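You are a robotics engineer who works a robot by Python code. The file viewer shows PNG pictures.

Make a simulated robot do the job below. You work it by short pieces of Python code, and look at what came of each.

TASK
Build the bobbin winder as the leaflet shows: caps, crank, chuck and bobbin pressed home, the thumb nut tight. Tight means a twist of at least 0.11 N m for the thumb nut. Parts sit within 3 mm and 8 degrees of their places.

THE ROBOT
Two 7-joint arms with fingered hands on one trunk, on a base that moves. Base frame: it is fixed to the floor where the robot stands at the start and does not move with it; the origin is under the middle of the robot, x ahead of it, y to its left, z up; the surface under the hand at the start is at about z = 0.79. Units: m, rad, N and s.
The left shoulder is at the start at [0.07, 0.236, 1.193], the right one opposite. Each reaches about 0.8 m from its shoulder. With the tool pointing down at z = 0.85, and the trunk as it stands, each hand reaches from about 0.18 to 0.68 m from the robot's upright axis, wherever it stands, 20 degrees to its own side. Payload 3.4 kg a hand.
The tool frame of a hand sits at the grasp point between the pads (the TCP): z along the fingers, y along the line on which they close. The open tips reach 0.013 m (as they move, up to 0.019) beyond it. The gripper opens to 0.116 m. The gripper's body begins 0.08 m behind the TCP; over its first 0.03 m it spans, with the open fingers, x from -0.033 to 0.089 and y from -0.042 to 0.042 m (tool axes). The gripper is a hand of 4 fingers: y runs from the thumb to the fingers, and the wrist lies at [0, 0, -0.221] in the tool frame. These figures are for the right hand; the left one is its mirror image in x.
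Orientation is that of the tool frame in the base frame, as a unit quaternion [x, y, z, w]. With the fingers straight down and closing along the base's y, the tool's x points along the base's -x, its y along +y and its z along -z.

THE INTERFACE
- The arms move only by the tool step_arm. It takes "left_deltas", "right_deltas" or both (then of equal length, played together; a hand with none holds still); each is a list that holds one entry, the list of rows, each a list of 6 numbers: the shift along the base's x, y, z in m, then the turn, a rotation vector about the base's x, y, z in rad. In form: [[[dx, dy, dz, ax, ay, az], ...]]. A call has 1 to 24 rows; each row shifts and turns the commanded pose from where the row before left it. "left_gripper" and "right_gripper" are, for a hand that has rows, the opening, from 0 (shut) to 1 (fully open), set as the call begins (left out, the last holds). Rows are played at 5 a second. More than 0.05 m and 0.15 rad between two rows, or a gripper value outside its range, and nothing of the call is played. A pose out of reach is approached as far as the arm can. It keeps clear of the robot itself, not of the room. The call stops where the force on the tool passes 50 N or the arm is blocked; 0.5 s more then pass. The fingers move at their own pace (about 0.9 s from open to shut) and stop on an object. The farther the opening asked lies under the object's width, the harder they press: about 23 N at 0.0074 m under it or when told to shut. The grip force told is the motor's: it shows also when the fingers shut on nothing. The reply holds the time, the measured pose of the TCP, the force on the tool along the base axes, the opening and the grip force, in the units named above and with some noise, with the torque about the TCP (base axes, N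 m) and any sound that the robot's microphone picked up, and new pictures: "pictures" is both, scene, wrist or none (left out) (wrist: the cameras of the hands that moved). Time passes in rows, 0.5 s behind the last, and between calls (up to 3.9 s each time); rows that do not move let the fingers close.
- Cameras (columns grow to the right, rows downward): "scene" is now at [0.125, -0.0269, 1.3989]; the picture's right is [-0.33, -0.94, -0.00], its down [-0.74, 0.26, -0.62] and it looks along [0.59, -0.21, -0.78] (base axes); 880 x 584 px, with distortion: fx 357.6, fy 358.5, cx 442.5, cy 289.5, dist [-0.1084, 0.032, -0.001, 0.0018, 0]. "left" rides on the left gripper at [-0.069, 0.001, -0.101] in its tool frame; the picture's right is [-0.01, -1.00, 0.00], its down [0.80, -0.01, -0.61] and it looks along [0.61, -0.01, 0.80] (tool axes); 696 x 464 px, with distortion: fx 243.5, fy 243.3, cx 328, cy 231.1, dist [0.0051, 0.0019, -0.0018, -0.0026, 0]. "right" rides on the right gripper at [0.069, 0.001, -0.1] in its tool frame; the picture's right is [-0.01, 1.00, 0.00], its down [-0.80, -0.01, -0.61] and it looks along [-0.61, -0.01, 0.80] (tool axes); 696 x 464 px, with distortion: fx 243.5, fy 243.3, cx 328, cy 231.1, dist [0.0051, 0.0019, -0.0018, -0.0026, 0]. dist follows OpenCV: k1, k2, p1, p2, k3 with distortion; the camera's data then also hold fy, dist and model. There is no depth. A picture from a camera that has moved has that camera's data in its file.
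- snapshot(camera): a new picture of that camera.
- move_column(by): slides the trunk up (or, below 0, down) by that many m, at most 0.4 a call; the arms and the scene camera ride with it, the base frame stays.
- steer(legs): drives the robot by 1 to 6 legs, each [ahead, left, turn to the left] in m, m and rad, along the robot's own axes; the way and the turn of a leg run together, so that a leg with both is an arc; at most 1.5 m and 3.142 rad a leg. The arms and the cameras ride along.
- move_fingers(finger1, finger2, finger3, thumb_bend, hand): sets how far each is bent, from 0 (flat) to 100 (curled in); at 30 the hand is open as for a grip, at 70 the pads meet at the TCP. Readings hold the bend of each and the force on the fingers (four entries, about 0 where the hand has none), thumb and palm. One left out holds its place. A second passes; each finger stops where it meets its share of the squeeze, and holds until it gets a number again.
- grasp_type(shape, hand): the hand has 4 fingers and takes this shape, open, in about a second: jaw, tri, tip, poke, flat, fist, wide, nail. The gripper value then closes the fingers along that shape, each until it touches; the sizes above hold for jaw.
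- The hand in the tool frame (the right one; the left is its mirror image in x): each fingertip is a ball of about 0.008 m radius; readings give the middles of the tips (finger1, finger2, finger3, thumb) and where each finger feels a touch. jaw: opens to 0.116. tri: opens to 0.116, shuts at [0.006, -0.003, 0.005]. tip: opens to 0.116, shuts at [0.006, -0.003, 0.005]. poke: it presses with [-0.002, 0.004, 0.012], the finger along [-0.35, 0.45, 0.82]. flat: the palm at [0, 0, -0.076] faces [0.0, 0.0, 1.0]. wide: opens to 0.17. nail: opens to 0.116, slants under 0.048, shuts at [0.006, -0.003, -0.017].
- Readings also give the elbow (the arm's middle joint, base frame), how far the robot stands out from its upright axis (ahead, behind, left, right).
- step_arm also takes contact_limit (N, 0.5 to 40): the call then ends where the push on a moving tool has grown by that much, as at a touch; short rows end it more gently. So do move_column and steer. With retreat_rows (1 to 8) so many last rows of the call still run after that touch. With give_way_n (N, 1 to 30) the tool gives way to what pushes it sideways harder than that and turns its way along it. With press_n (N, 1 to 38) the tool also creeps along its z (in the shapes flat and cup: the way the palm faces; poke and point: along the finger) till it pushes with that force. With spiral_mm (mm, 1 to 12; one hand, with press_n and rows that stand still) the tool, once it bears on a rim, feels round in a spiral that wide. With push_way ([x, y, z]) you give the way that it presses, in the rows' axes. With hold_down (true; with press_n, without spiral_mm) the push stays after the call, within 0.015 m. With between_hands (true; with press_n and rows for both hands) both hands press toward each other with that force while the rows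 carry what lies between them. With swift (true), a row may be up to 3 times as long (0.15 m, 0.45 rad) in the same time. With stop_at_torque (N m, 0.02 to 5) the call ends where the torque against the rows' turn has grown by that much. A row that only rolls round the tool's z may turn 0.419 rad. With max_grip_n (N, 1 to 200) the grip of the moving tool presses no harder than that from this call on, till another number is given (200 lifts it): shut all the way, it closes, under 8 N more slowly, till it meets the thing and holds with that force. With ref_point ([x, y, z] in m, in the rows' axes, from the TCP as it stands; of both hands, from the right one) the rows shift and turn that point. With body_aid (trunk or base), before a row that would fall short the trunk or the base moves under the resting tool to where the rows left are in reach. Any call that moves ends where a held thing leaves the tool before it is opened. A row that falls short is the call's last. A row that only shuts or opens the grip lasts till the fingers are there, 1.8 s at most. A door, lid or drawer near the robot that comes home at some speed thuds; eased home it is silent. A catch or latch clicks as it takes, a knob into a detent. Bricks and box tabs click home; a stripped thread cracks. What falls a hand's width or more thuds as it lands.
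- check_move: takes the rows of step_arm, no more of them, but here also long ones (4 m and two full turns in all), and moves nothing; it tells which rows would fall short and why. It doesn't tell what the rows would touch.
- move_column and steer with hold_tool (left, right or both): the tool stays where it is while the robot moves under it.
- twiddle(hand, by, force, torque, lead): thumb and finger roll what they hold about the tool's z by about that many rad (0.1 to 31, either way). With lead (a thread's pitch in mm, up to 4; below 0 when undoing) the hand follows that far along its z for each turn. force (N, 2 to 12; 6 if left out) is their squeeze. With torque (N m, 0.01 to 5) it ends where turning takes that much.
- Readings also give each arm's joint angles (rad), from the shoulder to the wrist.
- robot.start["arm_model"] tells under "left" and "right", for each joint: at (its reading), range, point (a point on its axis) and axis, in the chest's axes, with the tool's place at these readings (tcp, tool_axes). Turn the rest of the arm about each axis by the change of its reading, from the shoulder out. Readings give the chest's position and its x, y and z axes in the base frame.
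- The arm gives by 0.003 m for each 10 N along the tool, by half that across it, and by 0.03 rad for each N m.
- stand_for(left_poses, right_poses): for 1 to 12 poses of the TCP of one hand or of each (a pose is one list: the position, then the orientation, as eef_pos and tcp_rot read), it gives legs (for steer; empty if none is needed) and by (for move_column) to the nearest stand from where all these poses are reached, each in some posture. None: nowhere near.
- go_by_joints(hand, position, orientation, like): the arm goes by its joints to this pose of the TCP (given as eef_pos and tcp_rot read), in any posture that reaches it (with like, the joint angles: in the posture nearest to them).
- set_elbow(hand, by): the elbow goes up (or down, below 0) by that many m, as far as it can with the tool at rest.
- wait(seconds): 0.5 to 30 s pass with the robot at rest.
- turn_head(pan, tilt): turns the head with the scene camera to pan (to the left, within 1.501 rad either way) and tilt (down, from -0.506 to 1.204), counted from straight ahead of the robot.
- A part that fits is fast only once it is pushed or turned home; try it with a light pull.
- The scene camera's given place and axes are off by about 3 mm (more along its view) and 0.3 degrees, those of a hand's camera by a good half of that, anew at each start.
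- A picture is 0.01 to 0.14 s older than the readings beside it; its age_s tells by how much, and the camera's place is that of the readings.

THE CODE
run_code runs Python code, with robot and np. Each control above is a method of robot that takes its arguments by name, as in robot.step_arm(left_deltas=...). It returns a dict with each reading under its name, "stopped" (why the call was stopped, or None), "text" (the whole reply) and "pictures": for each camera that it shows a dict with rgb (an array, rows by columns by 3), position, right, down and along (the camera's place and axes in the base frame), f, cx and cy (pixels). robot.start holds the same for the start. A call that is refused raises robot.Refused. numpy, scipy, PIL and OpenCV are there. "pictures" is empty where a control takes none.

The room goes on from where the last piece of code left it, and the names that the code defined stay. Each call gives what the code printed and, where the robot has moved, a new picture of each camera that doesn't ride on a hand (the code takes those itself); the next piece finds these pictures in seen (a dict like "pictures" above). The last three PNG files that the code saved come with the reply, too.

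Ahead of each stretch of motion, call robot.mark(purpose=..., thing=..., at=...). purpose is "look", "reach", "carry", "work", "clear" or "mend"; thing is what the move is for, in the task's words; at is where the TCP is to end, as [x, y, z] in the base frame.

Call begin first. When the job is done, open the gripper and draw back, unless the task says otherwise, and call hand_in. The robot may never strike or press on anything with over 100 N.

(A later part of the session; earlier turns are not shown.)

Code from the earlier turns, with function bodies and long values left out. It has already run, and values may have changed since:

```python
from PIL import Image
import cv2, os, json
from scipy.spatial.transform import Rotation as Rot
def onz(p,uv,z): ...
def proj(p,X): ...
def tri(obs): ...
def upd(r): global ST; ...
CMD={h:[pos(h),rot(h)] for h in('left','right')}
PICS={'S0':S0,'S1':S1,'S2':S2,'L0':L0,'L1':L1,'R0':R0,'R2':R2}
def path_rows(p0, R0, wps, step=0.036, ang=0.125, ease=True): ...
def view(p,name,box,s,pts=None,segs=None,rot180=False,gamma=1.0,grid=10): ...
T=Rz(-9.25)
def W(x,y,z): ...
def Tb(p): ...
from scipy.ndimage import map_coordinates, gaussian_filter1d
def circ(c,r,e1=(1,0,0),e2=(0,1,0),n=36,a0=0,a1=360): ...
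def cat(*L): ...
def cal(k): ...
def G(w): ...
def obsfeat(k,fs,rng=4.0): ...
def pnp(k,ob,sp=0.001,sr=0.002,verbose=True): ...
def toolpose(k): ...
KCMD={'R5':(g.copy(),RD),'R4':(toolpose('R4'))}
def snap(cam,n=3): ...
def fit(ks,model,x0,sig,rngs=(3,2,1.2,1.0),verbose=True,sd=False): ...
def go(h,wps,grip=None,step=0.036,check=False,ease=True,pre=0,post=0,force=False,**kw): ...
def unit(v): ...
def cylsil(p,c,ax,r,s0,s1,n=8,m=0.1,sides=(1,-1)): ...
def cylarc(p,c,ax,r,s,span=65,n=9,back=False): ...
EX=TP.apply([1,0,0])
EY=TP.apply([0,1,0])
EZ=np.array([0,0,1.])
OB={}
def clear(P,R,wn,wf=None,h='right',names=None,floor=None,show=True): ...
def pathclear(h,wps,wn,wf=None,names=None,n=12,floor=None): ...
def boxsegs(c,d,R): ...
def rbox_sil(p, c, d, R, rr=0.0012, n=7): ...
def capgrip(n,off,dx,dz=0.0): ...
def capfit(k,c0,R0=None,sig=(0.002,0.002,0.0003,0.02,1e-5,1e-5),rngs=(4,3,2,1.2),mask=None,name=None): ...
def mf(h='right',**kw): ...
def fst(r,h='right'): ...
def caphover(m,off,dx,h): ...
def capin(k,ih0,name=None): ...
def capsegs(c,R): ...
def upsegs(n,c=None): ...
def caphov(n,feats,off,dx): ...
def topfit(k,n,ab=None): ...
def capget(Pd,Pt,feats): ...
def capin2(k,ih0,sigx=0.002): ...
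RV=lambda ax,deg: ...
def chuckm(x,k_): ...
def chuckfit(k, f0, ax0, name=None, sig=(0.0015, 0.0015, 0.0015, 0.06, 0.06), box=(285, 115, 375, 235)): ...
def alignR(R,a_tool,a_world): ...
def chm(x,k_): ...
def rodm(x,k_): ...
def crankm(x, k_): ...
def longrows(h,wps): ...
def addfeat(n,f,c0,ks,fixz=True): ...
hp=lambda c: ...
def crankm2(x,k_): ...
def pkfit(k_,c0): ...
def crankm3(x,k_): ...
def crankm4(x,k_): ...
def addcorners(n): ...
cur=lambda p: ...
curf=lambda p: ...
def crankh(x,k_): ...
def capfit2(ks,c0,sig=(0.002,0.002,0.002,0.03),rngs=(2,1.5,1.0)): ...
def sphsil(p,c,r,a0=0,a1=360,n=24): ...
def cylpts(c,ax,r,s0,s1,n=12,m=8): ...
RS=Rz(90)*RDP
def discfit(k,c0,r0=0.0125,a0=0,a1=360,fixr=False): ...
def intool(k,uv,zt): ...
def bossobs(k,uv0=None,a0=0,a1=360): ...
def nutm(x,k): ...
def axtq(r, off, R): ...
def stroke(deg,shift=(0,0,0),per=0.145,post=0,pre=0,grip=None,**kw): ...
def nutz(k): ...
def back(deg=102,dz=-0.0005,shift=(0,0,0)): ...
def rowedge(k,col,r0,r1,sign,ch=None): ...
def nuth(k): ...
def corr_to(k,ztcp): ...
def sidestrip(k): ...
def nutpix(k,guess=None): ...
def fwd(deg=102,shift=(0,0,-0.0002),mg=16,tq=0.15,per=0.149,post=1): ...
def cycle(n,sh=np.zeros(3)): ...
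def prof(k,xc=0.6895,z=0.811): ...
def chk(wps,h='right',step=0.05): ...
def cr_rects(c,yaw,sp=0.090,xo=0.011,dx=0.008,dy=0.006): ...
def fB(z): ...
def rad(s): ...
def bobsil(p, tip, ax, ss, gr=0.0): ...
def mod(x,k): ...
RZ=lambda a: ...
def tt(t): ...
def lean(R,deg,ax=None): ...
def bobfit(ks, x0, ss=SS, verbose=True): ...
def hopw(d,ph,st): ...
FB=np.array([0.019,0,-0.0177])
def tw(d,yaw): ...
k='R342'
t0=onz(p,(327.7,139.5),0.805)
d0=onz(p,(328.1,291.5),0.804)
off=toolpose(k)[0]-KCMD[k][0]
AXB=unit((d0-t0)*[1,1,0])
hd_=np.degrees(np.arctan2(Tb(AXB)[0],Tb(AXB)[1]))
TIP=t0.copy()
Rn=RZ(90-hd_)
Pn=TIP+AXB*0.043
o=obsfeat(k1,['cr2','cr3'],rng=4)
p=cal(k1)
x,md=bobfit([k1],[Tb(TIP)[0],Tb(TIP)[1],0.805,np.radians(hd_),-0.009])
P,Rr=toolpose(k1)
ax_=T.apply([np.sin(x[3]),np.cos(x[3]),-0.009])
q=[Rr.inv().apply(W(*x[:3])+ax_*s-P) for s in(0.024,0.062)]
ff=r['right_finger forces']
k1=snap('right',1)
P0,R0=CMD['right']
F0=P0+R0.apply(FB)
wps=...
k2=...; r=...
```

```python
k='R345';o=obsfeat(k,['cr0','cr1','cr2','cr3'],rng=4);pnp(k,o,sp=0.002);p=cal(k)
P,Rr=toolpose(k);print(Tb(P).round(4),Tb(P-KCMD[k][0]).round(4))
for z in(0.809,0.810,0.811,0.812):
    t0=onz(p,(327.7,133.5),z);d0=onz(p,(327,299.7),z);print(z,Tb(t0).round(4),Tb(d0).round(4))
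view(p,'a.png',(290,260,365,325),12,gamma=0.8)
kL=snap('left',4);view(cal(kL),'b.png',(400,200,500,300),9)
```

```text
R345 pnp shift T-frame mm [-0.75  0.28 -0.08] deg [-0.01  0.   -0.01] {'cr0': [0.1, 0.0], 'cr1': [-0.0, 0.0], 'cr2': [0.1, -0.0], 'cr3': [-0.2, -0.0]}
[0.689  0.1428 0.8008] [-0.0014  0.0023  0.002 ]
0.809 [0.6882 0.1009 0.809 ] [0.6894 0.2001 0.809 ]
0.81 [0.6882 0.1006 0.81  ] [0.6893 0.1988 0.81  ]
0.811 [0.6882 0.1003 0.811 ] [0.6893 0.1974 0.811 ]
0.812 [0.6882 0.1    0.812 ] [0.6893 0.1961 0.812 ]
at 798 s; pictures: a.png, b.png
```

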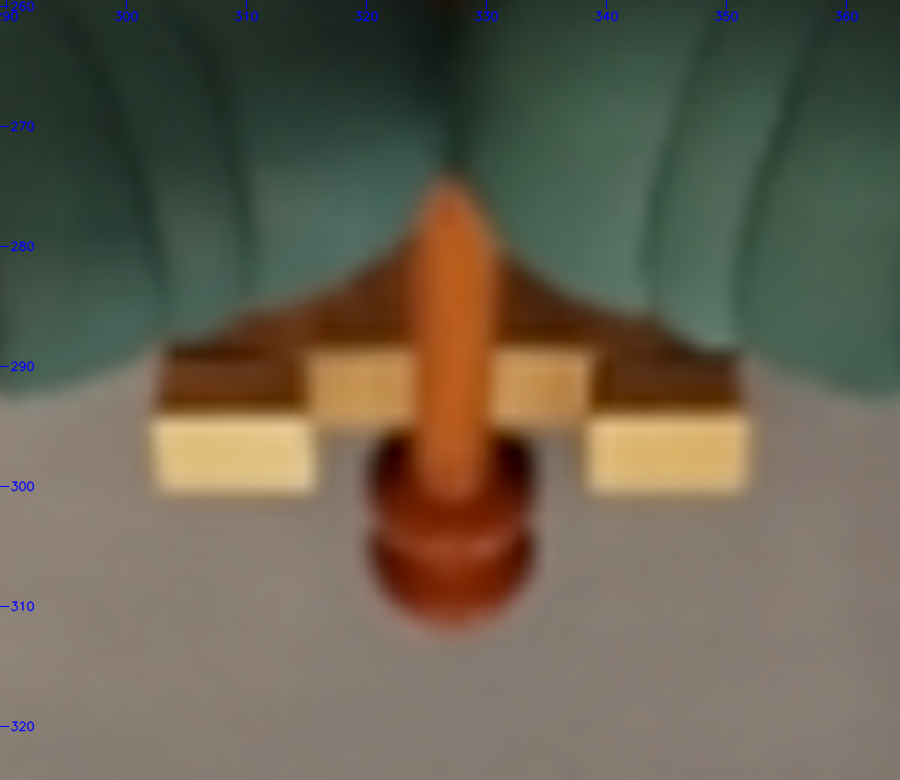

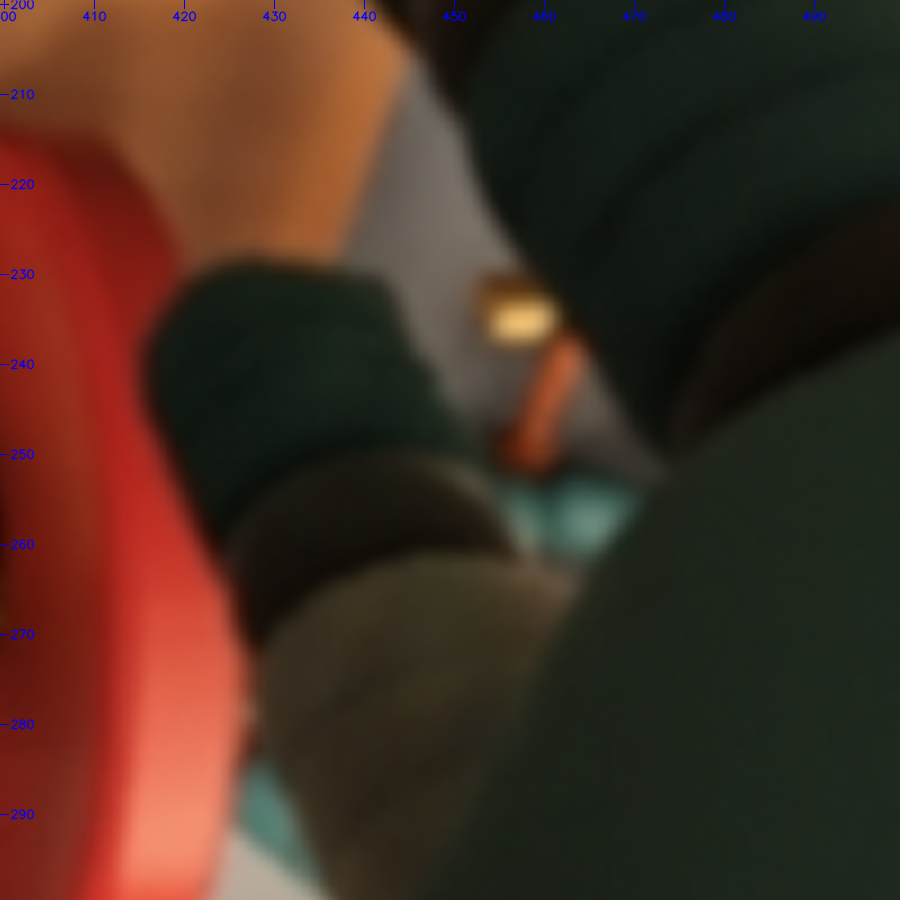

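```python
R0=CMD['right'][1]
wps=[(W(0.6907,0.1418,0.8042),R0,0.01),(W(0.6907,0.1377,0.8042),R0,0.01),(W(0.6907,0.1377,0.8028),R0,0.01)]
robot.mark(purpose='mend',thing='bobbin',at=wps[-1][0].tolist())
r=go('right',wps,ease=False);fst(r);k1=snap('right',2)
r=go('right',[],pre=3,grip=G(0.013));fst(r);k2=snap('right',4)
print(k1,k2)
Image.fromarray(np.hstack([view(cal(k),None,(260,110,400,330),4.5,grid=20,gamma=0.8) for k in(k1,k2) if k])).save('a.png')
```

```text
[799.4] r cmd=[0.6907 0.1377 0.8028] read-cmd=[-1.4  0.7 -0.4] cam-cmd=[-1.3  0.1  0.6] rot=[-0.  -0.2 -0. ] F'=[0.5 2.1 3.2] Tq'=[-0.1   0.   -0.03] w=0.0016 ff=[4.4, 0.0, 0.0, 0.0, 3.2, 0.1] stop=None
[799.4] nail w=0.0016 gf=5.1 bend=[75.0, 76.0, 76.0, 52.0] ff=[4.4, 0.0, 0.0, 0.0, 3.2, 0.1] F'=[0.5 2.1 3.2] tips=[[19.2, 8.7, -18.1], [-18.8, 6.6, -19.1], [-18.9, -7.3, -19.7], [19.2, -8.2, -17.4]] touch=[[0.0228, 0.0052, -0.0099], None, None, [0.0227, -0.004, -0.01]]
[800.8] r cmd=[0.6907 0.1377 0.8028] read-cmd=[-2.1 -1.6 -1.5] cam-cmd=[-1.4 -0.2 -1.3] rot=[ 0.1 -0.2 -0.1] F'=[ 0.7 -0.4  0.3] Tq'=[0.02 0.01 0.01] w=0.0127 ff=[0.0, 0.0, 0.0, 0.0, 0.1, 0.0] stop=None
[800.8] nail w=0.0127 gf=0.0 bend=[71.0, 71.0, 71.0, 48.0] ff=[0.0, 0.0, 0.0, 0.0, 0.1, 0.0] F'=[ 0.7 -0.4  0.3] tips=[[18.6, 14.7, -18.5], [-19.5, 14.7, -18.3], [-18.2, -14.0, -16.8], [18.5, -13.2, -16.6]] touch=None
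R347 R348
at 801 s; pictures: scene, a.png
```

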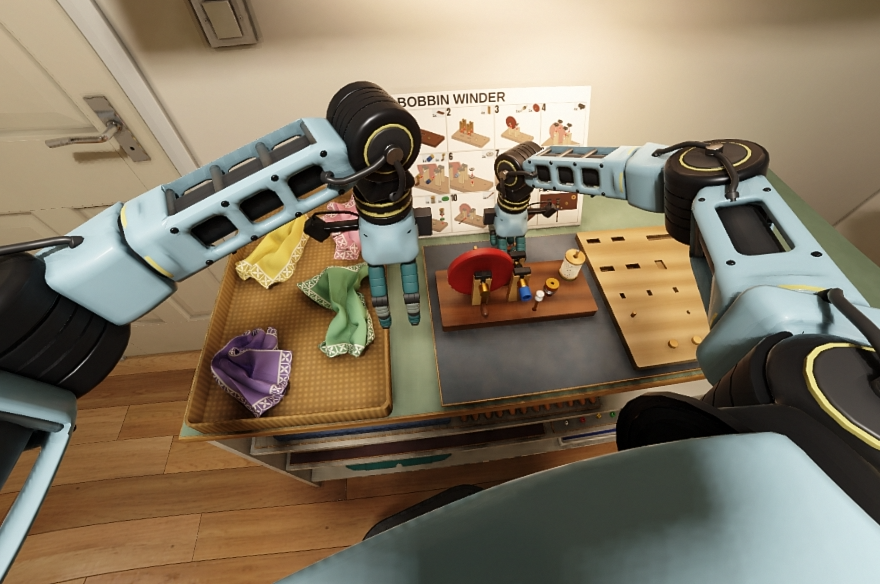

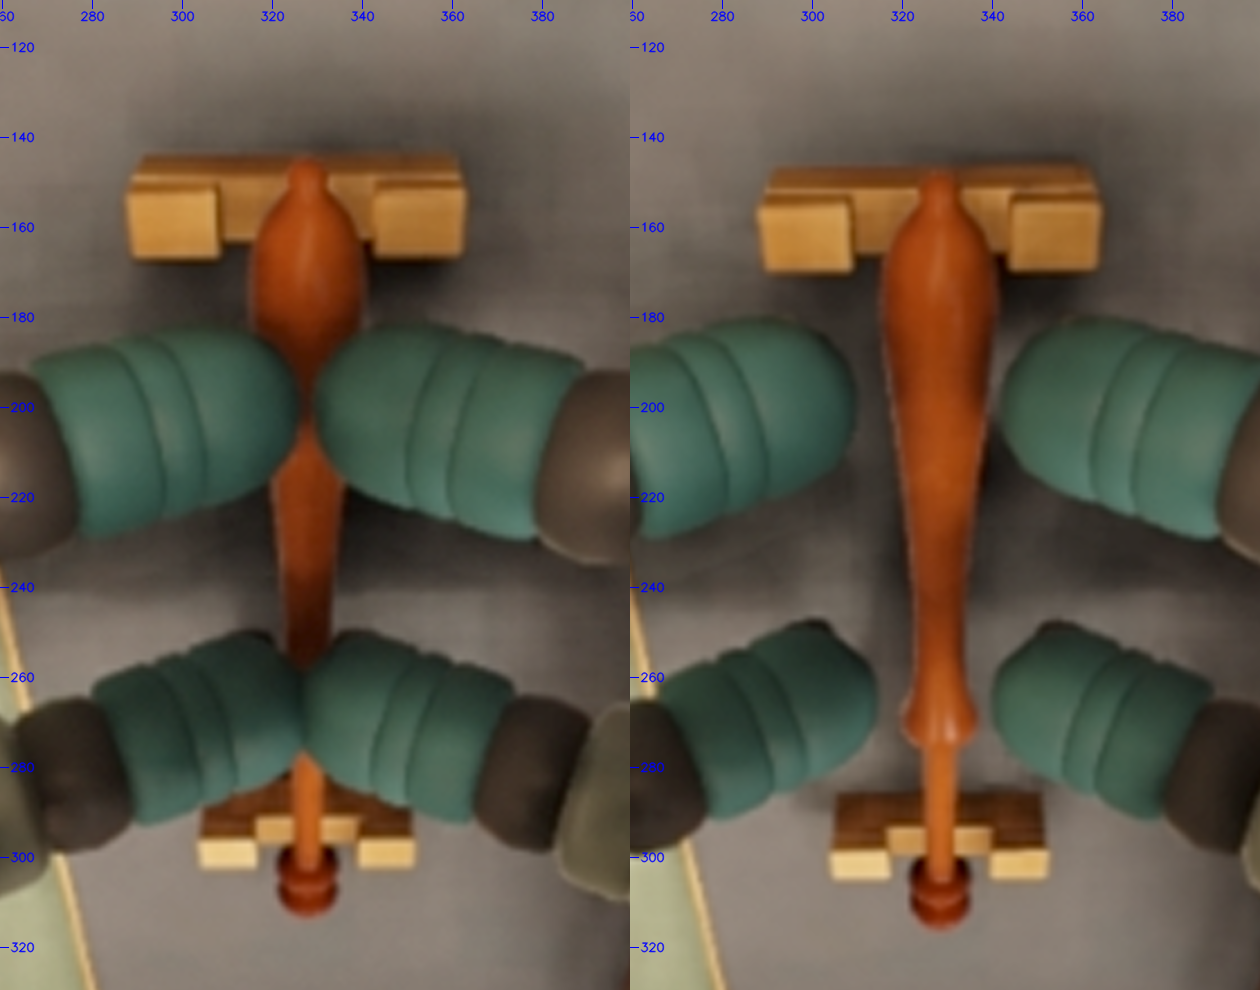

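```python
k='R348';o=obsfeat(k,['cr0','cr1','cr2','cr3'],rng=4);pnp(k,o,sp=0.002);p=cal(k)
P,Rr=toolpose(k);off=P-KCMD[k][0];print(Tb(P).round(4),Tb(off).round(4),np.degrees(Tb((Rr*RS.inv()).as_rotvec())).round(2))
t0=onz(p,(328.3,148),0.811);c0_=onz(p,(328.2,269.3),0.809);d0=onz(p,(328.3,304.3),0.8081);print(Tb(t0).round(4),Tb(c0_).round(4),Tb(d0).round(4))
Rn=Rot.from_rotvec(-np.radians(1.1)*EX)*RZ(89.7)
Bc=W(0.6888,Tb(t0)[1]+0.0222,0.7999+0.0099);Pn=Bc-Rn.apply(FB);print(Tb(Pn),clear(Pn,Rn,0.0127))
robot.mark(purpose='reach',thing='bobbin',at=Pn.tolist())
r=go('right',[(Pn-off+0.004*EZ,Rn,0.004),(Pn-off+0.0015*EZ,Rn,0.002)],ease=False)
r=go('right',[],pre=5,press_n=2,push_way=[0,0,-1]);fst(r)
k1=snap('right',4);o=obsfeat(k1,['cr0','cr1','cr2','cr3'],rng=4);pnp(k1,o,sp=0.002);P,Rr=toolpose(k1);print(k1,Tb(P).round(4))
print([(Rr.inv().apply(t0+(d0-t0)*s/0.101-P)*1000).round(1) for s in(0.022,0.060)])
view(cal(k1),'a.png',(260,110,400,345),4.5,grid=20,gamma=0.8,pts=[t0,c0_,d0])
```

```text
R348 pnp shift T-frame mm [ 0.33 -0.29  0.27] deg [ 0.    0.   -0.04] {'cr0': [0.0, 0.1], 'cr1': [0.0, -0.1], 'cr2': [-0.0, 0.0], 'cr3': [-0.1, -0.0]}
[0.6897 0.1373 0.8017] [-0.001  -0.0004 -0.0011] [ 0.13 -0.21 -0.2 ]
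[0.6887 0.1003 0.811 ] [0.6892 0.1685 0.809 ] [0.6893 0.2018 0.8081]
[0.6888 0.1411 0.7917] {'plate': 0.5, 'cradle': 5.5}
[802.0] r cmd=[0.6898 0.1416 0.7943] read-cmd=[-1.3 -0.7 -1. ] cam-cmd=[ 1.6 -0.5 -0.2] rot=[-0.2 -0.2 -0.3] F'=[-0.3 -0.   0.7] Tq'=[-0.02 -0.05 -0.03] w=0.0127 ff=[0.0, 0.0, 0.0, 0.0, 0.1, 0.0] stop=None
[803.2] r cmd=[0.6898 0.1416 0.7943] read-cmd=[-2.1  0.  -3.7] cam-cmd=[-0.3  0.2 -3.4] rot=[-0.  -0.2 -0.3] F'=[0.2 0.4 1.3] Tq'=[ 0.02 -0.02  0.  ] w=0.0127 ff=[0.1, 0.2, 1.4, 0.1, 0.1, 0.0] stop=None
[803.2] nail w=0.0127 gf=0.1 bend=[71.0, 71.0, 72.0, 48.0] ff=[0.1, 0.2, 1.4, 0.1, 0.1, 0.0] F'=[0.2 0.4 1.3] tips=[[18.6, 14.7, -18.5], [-19.5, 14.7, -18.3], [-19.8, -13.5, -17.5], [18.5, -13.2, -16.6]] touch=[None, None, [-0.0229, -0.0112, -0.0088], None]
R349 pnp shift T-frame mm [-0.65 -0.24  0.53] deg [-0.02  0.   -0.03] {'cr0': [0.2, 0.1], 'cr1': [-0.1, -0.0], 'cr2': [0.0, -0.1], 'cr3': [-0.1, -0.0]}
R349 [0.6889 0.1415 0.7914]
[array([ 19.5,  -0.1, -18.6]), array([-18.7,  -0.1, -18.3])]
at 803 s; pictures: scene, a.png
```

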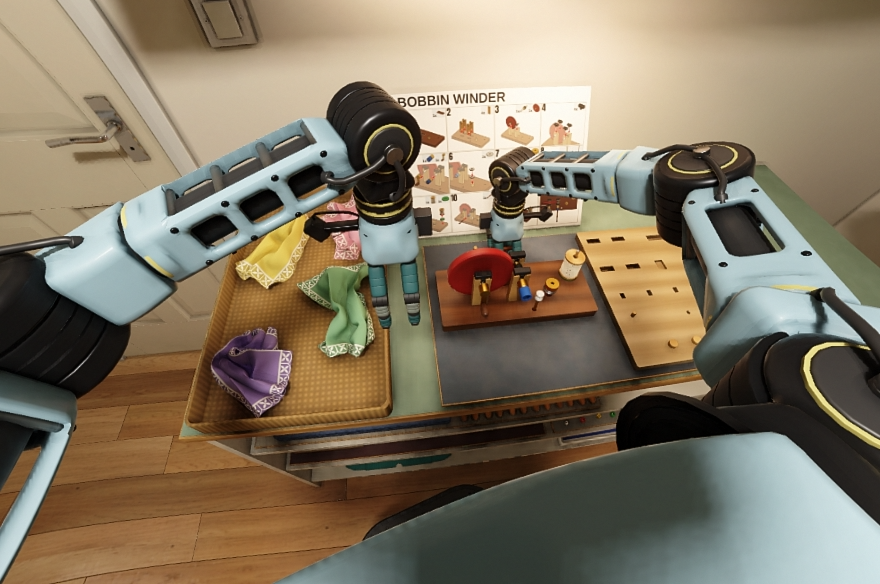

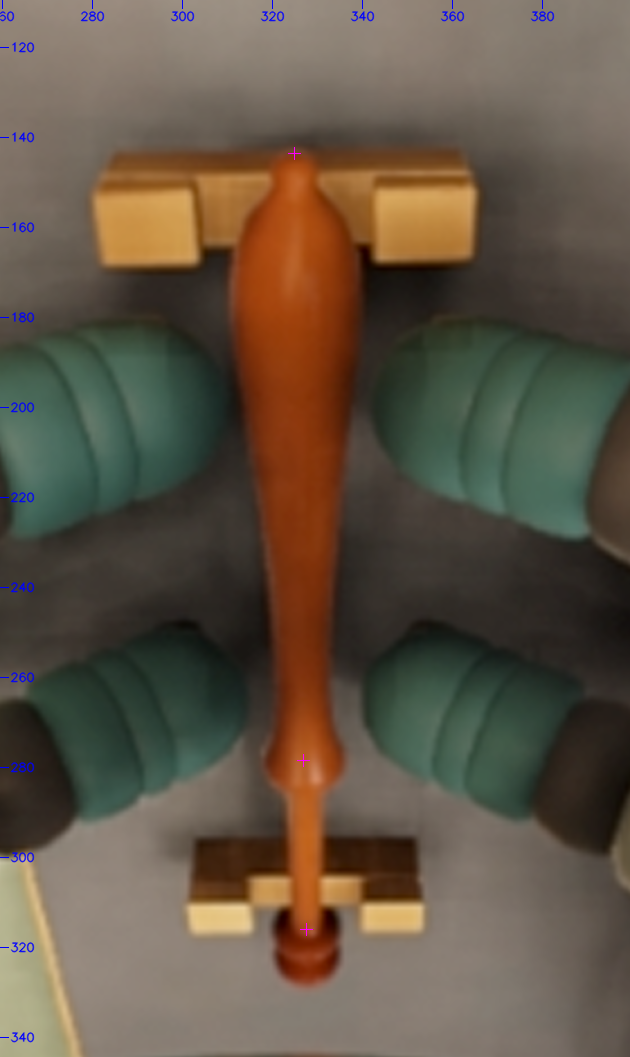

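```python
kL=snap('left',5);kS=snap('scene',5);print(kL,kS)
C0=W(0.505,0.147,0.888)
def chm(k,c=C0,yaw=0,pit=0):
    ax=T.apply([np.cos(yaw),np.sin(yaw),pit]);p=cal(k)
    return [circ(c,0.009,EY,EZ)[0],circ(c,0.0055,EY,EZ)[0],cylsil(p,c,ax,0.009,0,0.034,sides=(1,),m=0)[0],cylsil(p,c,ax,0.009,0,0.034,sides=(-1,),m=0)[0]]
ims=[]
for k in('R318',kL,kS,'S314'):
    p=cal(k);u=proj(p,C0+0.012*EX)[0];hw=45 if k[0]=='R' else 22
    ims.append(cv2.resize(view(p,None,(u[0]-hw,u[1]-hw,u[0]+hw,u[1]+hw),220/hw,segs=chm(k),gamma=0.8),(440,440)))
    ims.append(cv2.resize(view(p,None,(u[0]-hw,u[1]-hw,u[0]+hw,u[1]+hw),220/hw,gamma=0.8),(440,440)))
Image.fromarray(np.vstack([np.hstack(ims[0::2]),np.hstack(ims[1::2])])).save('a.png')
wpsC=[(W(0.6893,0.137,0.812),RZ(90),0.012),(W(0.685,0.125,0.865),RZ(93),0.035),(W(0.66,0.10,0.915),RZ(108),0.04),(W(0.55,0.085,0.92),RZ(145),0.04),(W(0.462,0.132,0.905),RZ(174),0.04),(W(0.452,0.147,0.87),RZ(180),0.02)]
print(pathclear('right',wpsC+[(W(0.486,0.147,0.87),RZ(180))],0.004,n=15))
P0,R0=CMD['right'];out={}
for w in wpsC:
    rv=(w[1]*R0.inv()).as_rotvec()
    for t in np.linspace(0,1,15):
        P=P0+(w[0]-P0)*t;R_=Rot.from_rotvec(rv*t)*R0
        B=P+R_.apply([[x_,0,-0.018] for x_ in np.linspace(-0.068,0.041,23)])
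        for n in OB:
            if n!='cradle':
                d=OB[n].query(B)[0].min()-0.005
                if d<0.025: out[n]=min(out.get(n,99),round(d*1000,1))
    P0,R0=w[0],w[1]
print(out);go('right',wpsC,check=True)
```

```text
L350 S351
{'plate': -0.4, 'cradle': 5.3, 'chuck': -7.2, 'gpin': 14.1}
{'cap4': np.float64(19.0), 'wheel': np.float64(16.2), 'cap1': np.float64(20.4), 'chuck': np.float64(4.7)}
20 every row is in reach
at 803 s; pictures: scene, a.png
```

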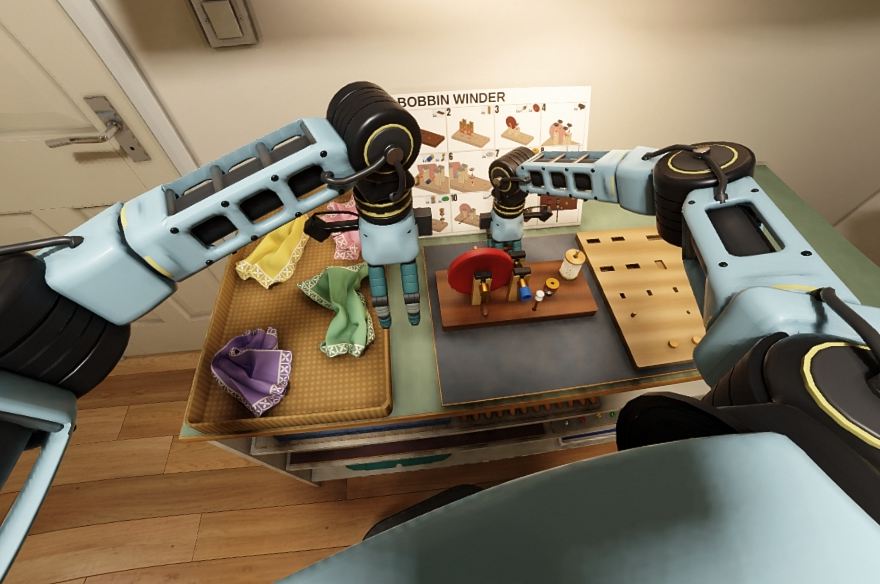

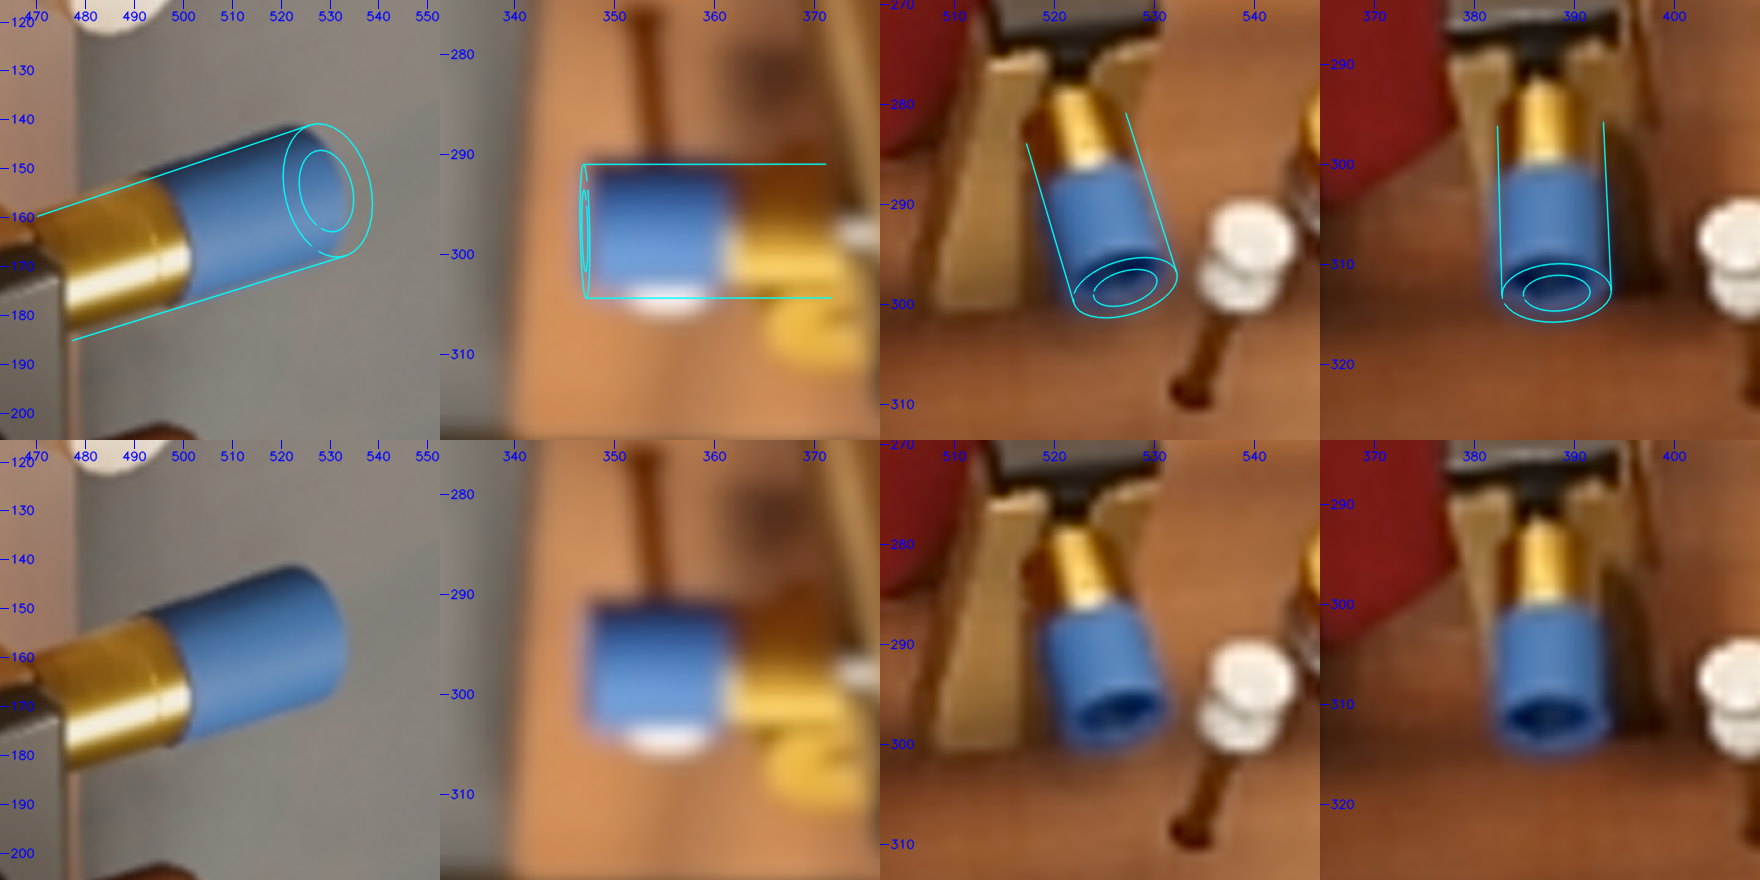

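```python
def rows3(k):
    a=PICS[k]['rgb'].astype(float);c=(a[...,0]-a[...,1])/(a[...,0]+a[...,1]+10)
    def edge(c0,r0,r1,sg):
        pr=c[r0:r1,c0-1:c0+2].mean(1);g=sg*gaussian_filter1d(pr,0.8,order=1);i=int(np.clip(g.argmax(),1,len(g)-2));a_,b_,c_=g[i-1:i+2]
        return r0+i+0.5*(a_-c_)/(a_-2*b_+c_)
    def cen(r0,r1):
        w=np.maximum(c[r0:r1,305:350].mean(0)-0.2,0);return 305+(w*np.arange(45)).sum()/max(w.sum(),1e-6)
    ct=cen(160,172);ck=cen(318,324)
    return np.round([edge(int(round(ct)),130,158,1),edge(int(round(ck)),318,345,-1),ct,ck],2)
print(rows3('R349'))
robot.mark(purpose='reach',thing='bobbin',at=CMD['right'][0].tolist())
r=go('right',[],pre=6,grip=0,max_grip_n=3,press_n=1.5,push_way=[0,0,-1]);fst(r)
ks_=[snap('right',2)];print(rows3(ks_[-1]))
P0,R0=CMD['right'];ff=r['right_finger forces']
if min(ff[0],ff[1],ff[2],ff[4])>1.0:
    robot.mark(purpose='carry',thing='bobbin',at=(P0+0.005*EZ).tolist())
    r=go('right',[(P0+0.005*EZ+0.0005*EY,R0,0.005),(P0+0.005*EZ-0.0042*EY,R0,0.005)],ease=False);fst(r)
    ks_.append(snap('right',2));print(rows3(ks_[-1]))
    r=upd(robot.wait(seconds=1.5));fst(r);ks_.append(snap('right',2));print(rows3(ks_[-1]))
print(ks_)
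Image.fromarray(np.hstack([view(cal(k),None,(275,125,380,345),4.5,grid=20,gamma=0.8) for k in ks_])).save('a.png')
```

```text
[143.03 328.17 326.55 327.67]
[804.8] r cmd=[0.6887 0.1417 0.7907] read-cmd=[-1.2 -0.3 -0.5] cam-cmd=[ 0.6 -0.2 -0.2] rot=[-0.1  0.1  0. ] F'=[-0.2  0.6  0.8] Tq'=[-0.02 -0.    0.01] w=0.0046 ff=[3.1, 1.5, 1.3, 0.0, 2.8, 0.1] stop=None
[804.8] nail w=0.0046 gf=3.7 bend=[73.0, 74.0, 75.0, 50.0] ff=[3.1, 1.5, 1.3, 0.0, 2.8, 0.1] F'=[-0.2  0.6  0.8] tips=[[19.3, 11.8, -17.0], [-19.1, 9.8, -18.3], [-19.5, -8.7, -17.5], [19.2, -9.6, -16.7]] touch=[[0.0192, 0.005, -0.0179], [-0.0186, 0.0027, -0.0192], [-0.0185, -0.0029, -0.0193], [0.0183, -0.0041, -0.0197]]
[144.6  329.56 328.91 328.23]
[805.9] r cmd=[0.6884 0.1372 0.7954] read-cmd=[ 0.5 -0.3 -0.1] cam-cmd=[ 3.6  0.2 -0.2] rot=[-0.  0. -0.] F'=[-0.3  0.1 -0.3] Tq'=[ 0.01  0.03 -0.01] w=0.0047 ff=[3.1, 1.4, 1.5, 0.1, 2.8, 0.0] stop=None
[805.9] nail w=0.0047 gf=3.3 bend=[73.0, 74.0, 75.0, 50.0] ff=[3.1, 1.4, 1.5, 0.1, 2.8, 0.0] F'=[-0.3  0.1 -0.3] tips=[[19.3, 11.8, -17.0], [-19.1, 9.8, -18.3], [-19.5, -8.7, -17.5], [19.2, -9.6, -16.7]] touch=[[0.0191, 0.0053, -0.0181], [-0.0188, 0.0023, -0.0193], [-0.0188, -0.0033, -0.0184], [0.0192, -0.0042, -0.0199]]
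[144.91 329.11 327.99 328.39]
[807.4] nail w=0.0047 gf=2.6 bend=[73.0, 74.0, 75.0, 50.0] ff=[2.9, 1.5, 1.5, 0.0, 2.8, 0.0] F'=[-0.5 -0.1 -0.1] tips=[[19.3, 11.8, -17.0], [-19.1, 9.8, -18.3], [-19.5, -8.7, -17.5], [19.2, -9.6, -16.7]] touch=[[0.0192, 0.0051, -0.0193], [-0.0193, 0.0025, -0.0197], [-0.0189, -0.0032, -0.0187], [0.019, -0.0033, -0.0197]]
[144.91 329.1  327.76 328.4 ]
['R352', 'R353', 'R354']
at 807 s; pictures: scene, a.png
```

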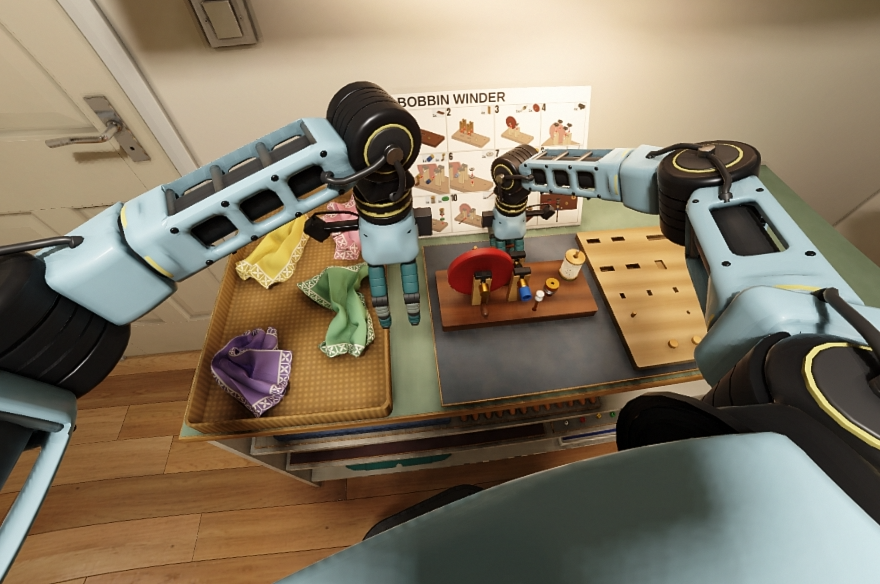

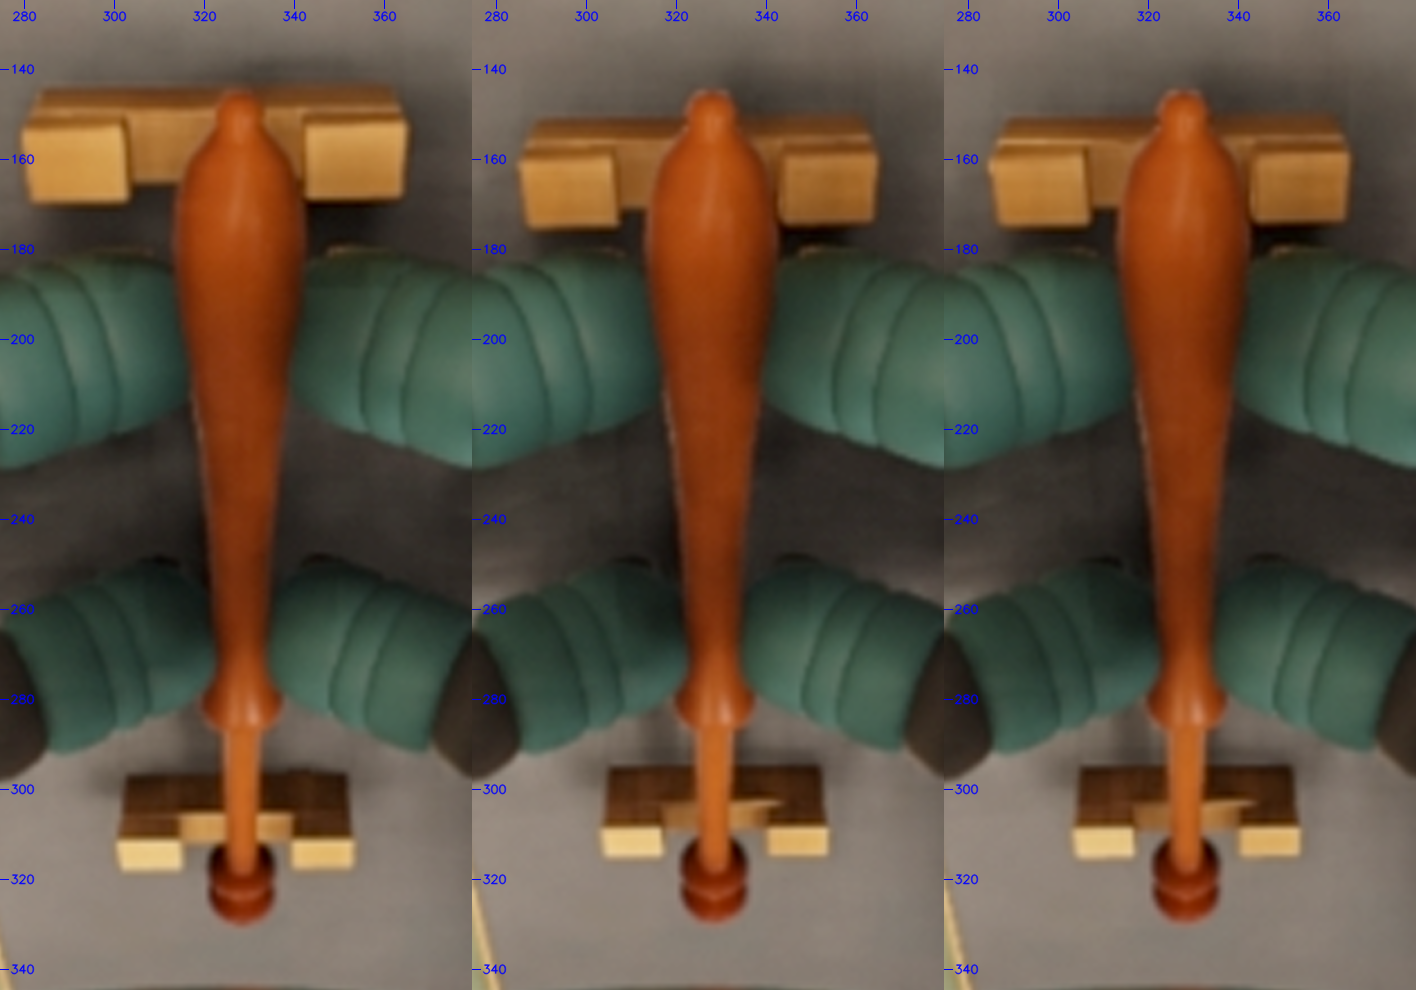

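```python
wpsC=[(W(0.6893,0.135,0.812),RZ(90),0.012),(W(0.685,0.125,0.865),RZ(93),0.03),(W(0.66,0.10,0.915),RZ(108),0.03),(W(0.55,0.085,0.92),RZ(145),0.03),(W(0.462,0.132,0.905),RZ(174),0.03),(W(0.452,0.1472,0.869),RZ(180),0.018)]
print(len(path_rows(*CMD['right'],wpsC)))
robot.mark(purpose='carry',thing='bobbin',at=wpsC[-1][0].tolist())
r=go('right',wpsC);fst(r)
kR=snap('right',3);kL=snap('left',4);print(kR,kL)
Image.fromarray(PICS[kR]['rgb'].astype(np.uint8)).save('c.png')
view(cal(kR),'a.png',(265,30,395,345),3.6,grid=20,gamma=0.8)
view(cal(kL),'b.png',(250,255,385,335),10,gamma=0.8)
```

```text
22
[812.2] r cmd=[0.452  0.1472 0.869 ] read-cmd=[ 0.3 -2.1  0.3] cam-cmd=[ 1.1 -0.8  0.8] rot=[0.1 0.  0.3] F'=[ 1.1 -0.4 -0.1] Tq'=[ 0.01 -0.03 -0.02] w=0.0042 ff=[3.0, 0.9, 1.0, 0.0, 3.1, 0.1] stop=None
[812.2] nail w=0.0042 gf=3.0 bend=[73.0, 74.0, 75.0, 50.0] ff=[3.0, 0.9, 1.0, 0.0, 3.1, 0.1] F'=[ 1.1 -0.4 -0.1] tips=[[19.3, 11.8, -17.0], [-18.6, 9.9, -17.5], [-18.6, -8.1, -19.3], [19.9, -8.3, -18.4]] touch=[[0.0182, 0.0049, -0.0196], [-0.0188, 0.0042, -0.0202], [-0.0187, -0.0013, -0.0214], [0.0188, -0.0032, -0.0192]]
R355 L356
at 812 s; pictures: scene, c.png, a.png, b.png
```

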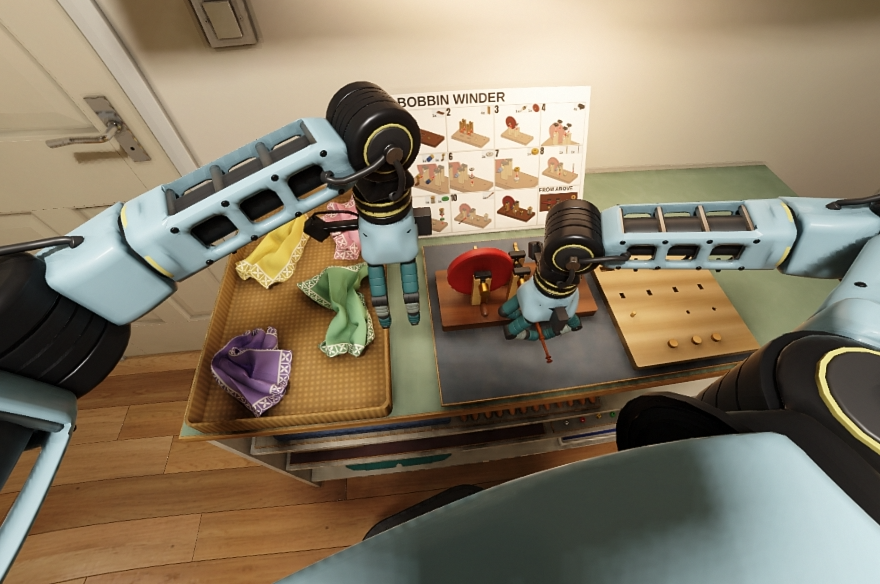

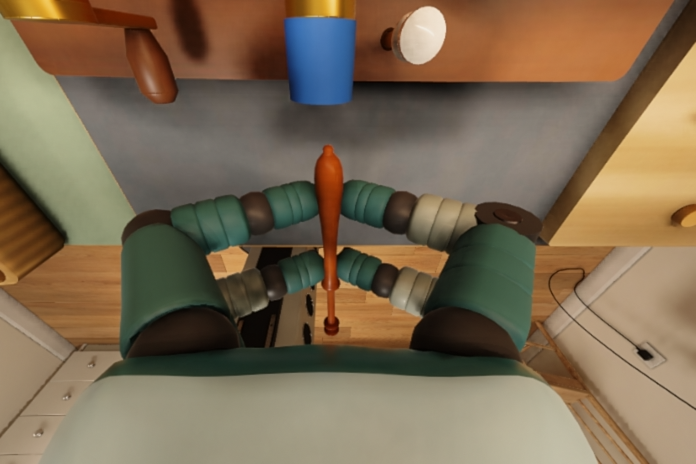

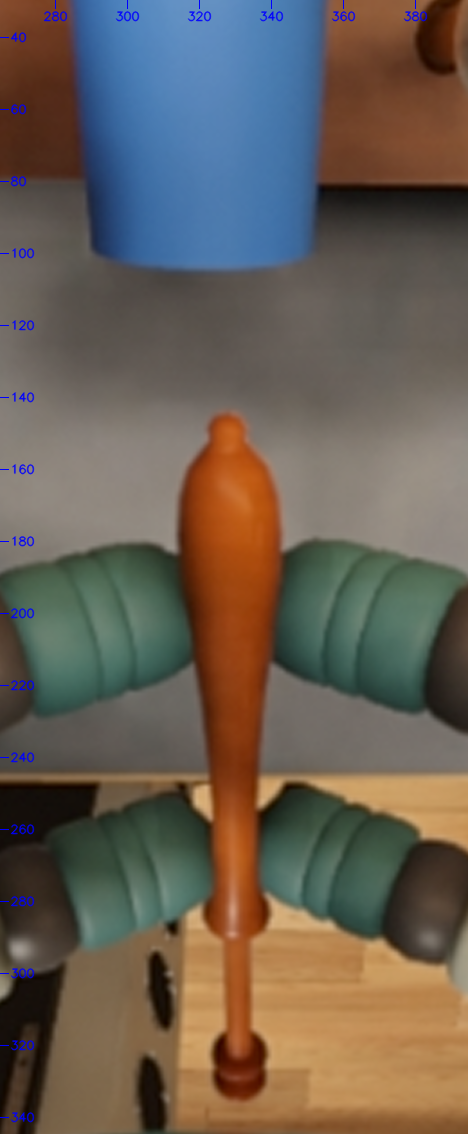

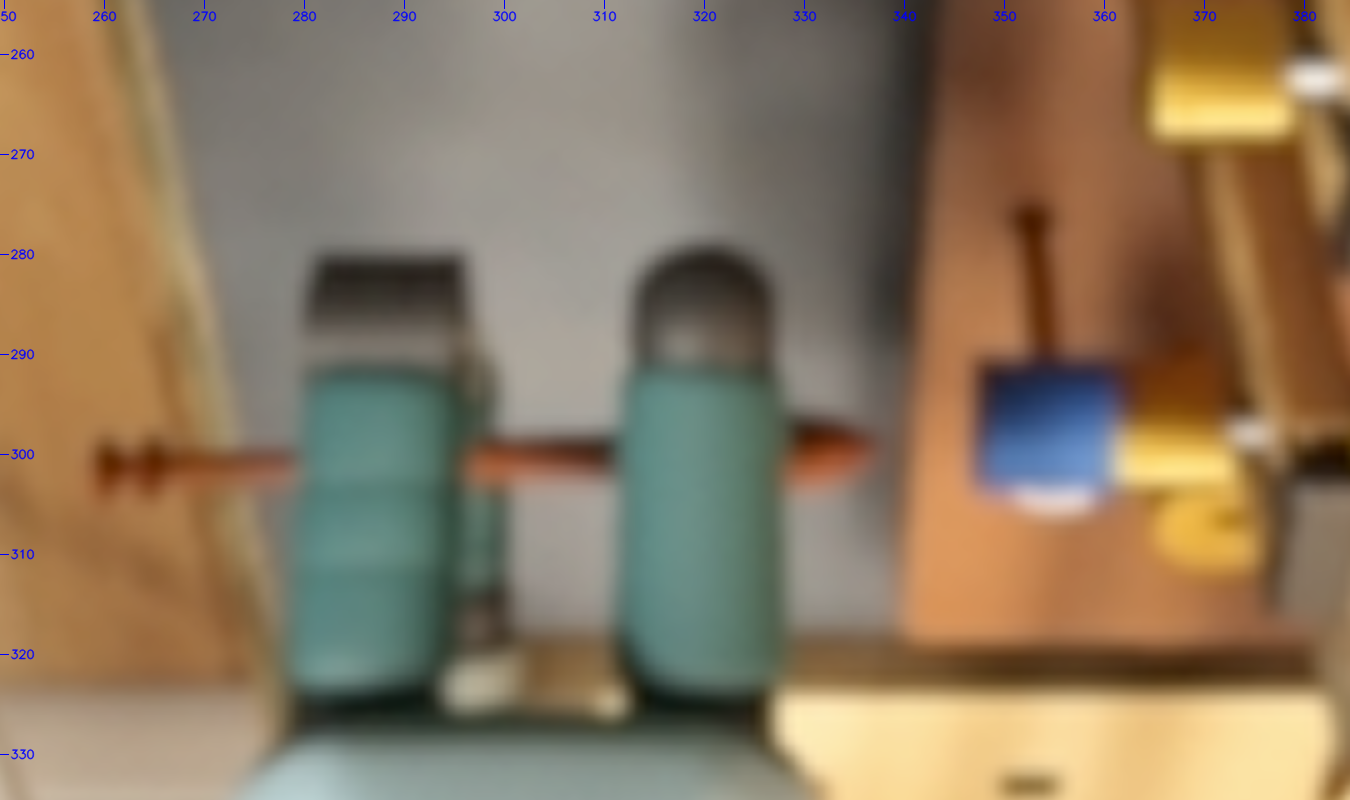

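```python
kR,kL='R355','L356'
def chuckm(x,k):
    p=cal(k);c=W(*x[:3]);ax=unit(T.apply([1,x[3],x[4]]))
    if k[0]=='R': return cat(cylsil(p,c,ax,0.0091,0.002,0.016,8),cylarc(p,c,ax,0.0089,0.0,50))
    return cat(cylsil(p,c,ax,0.0091,0.002,0.016,6,sides=(1,-1)))
xc=fit([kR],chuckm,[0.5055,0.1475,0.888,0,0],[0.003,0.003,0.003,0.03,0.005],rngs=(5,3,1.5,1),sd=True);print('chuck by right cam',xc.round(4))
pR,pL=cal(kR),cal(kL);CM=W(*xc[:3])
# pin the left camera's rows to the chuck's mouth
du=np.array([347.3,297.0])-proj(pL,CM)[0];print('left offset px',du.round(2))
tip,res=tri([(pR,(327.5,147.5)),(pL,np.array([335.8,299.3])-du)]);print('tip ball',Tb(tip).round(4),res)
kn,res=tri([(pR,(331,329.3)),(pL,np.array([260.4,301.2])-du)]);print('knob',Tb(kn).round(4),res,np.linalg.norm(kn-tip))
P,Rr=toolpose(kR);print('in tool',(Rr.inv().apply(tip-P)*1000).round(1),(Rr.inv().apply(kn-P)*1000).round(1))
a=Tb(unit(tip-kn));print('yaw,pitch up',np.degrees(a[1]).round(2),np.degrees(a[2]).round(2),'mouth-tip',(Tb(CM-tip)*1000).round(1))
view(pR,'a.png',(265,0,395,200),5,grid=20,gamma=0.8,pts=chuckm(xc,kR)[0])
```

```text
med res px 0.16 n 20 sd [ 0.17  0.13  0.48 12.79  4.99]
chuck by right cam [ 0.5064  0.148   0.8905 -0.008  -0.    ]
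left offset px [-0.71 -1.69]
tip ball [0.4923 0.1454 0.8914] [array([1.5, 6. ]), array([ 1.3, -0.6])]
knob [0.387  0.1435 0.8933] [array([0.5, 1.2]), array([ 0.3, -0.5])] 0.10540387106435775
in tool [ 39.2   1.3 -21.6] [-66.1   2.2 -23.5]
yaw,pitch up 1.04 -1.02 mouth-tip [14.1  2.5 -0.9]
at 812 s; pictures: a.png
```

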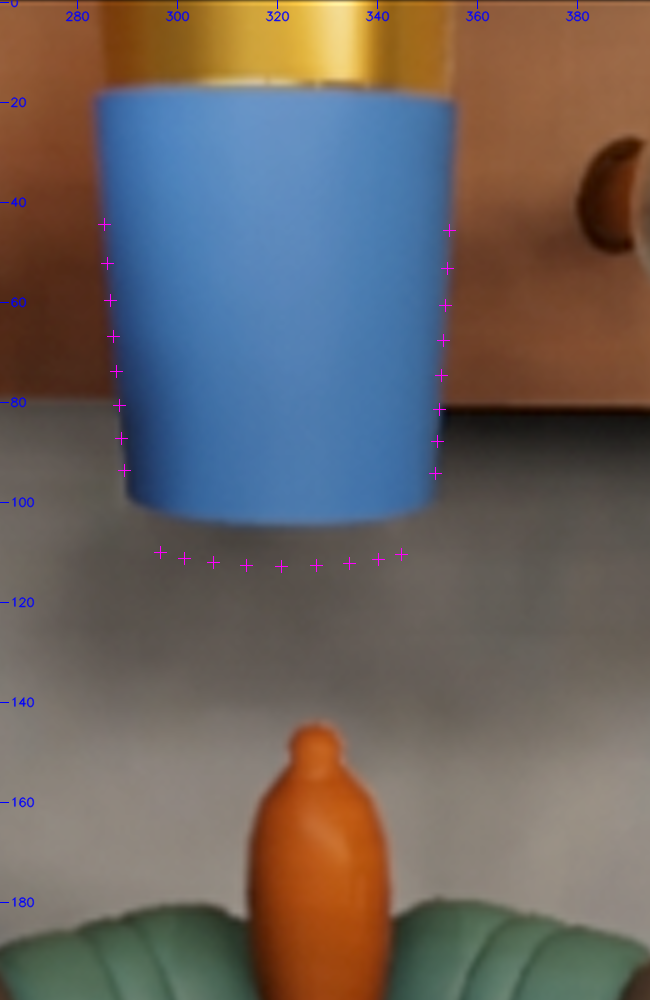

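```python
P0,R0=CMD['right'];tp=P0+R0.apply([0.041,0.001,-0.0193])
Q=Rot.from_euler('z',-0.7,degrees=True)*Rot.from_rotvec(-np.radians(1.4)*EY);R1=Q*R0
def at_tip(d): return tp+T.apply(np.array(d)/1000)-R1.apply([0.041,0.001,-0.0193])
wps=[(at_tip([8,2.3,-1.5]),R1,0.005),(at_tip([20.5,2.3,-1.5]),R1,0.004)]
robot.mark(purpose='carry',thing='bobbin',at=wps[-1][0].tolist())
r=go('right',wps,ease=False,contact_limit=3);fst(r)
kR=snap('right',3);kL=snap('left',4);print(kR,kL)
view(cal(kR),'a.png',(265,50,395,345),3.6,grid=20,gamma=0.8)
view(cal(kL),'b.png',(265,270,385,330),11,gamma=0.8)
```

```text
[813.8] r cmd=[0.473  0.15   0.8665] read-cmd=[-1.  -0.7 -0.8] cam-cmd=[ 0.5 -0.8 -0.5] rot=[-0.   0.2  0.2] F'=[-0.6 -0.2 -0.3] Tq'=[ 0.02  0.01 -0.03] w=0.004 ff=[2.4, 0.3, 0.3, 0.1, 2.3, 0.0] stop=None
[813.8] nail w=0.004 gf=2.9 bend=[73.0, 75.0, 75.0, 50.0] ff=[2.4, 0.3, 0.3, 0.1, 2.3, 0.0] F'=[-0.6 -0.2 -0.3] tips=[[19.3, 11.8, -17.0], [-18.5, 9.0, -18.6], [-19.4, -9.9, -18.1], [19.2, -10.2, -16.8]] touch=[[0.0188, 0.0044, -0.0187], [-0.0181, 0.0023, -0.0236], None, [0.0192, -0.0041, -0.0196]]
R357 L358
at 814 s; pictures: scene, a.png, b.png
```

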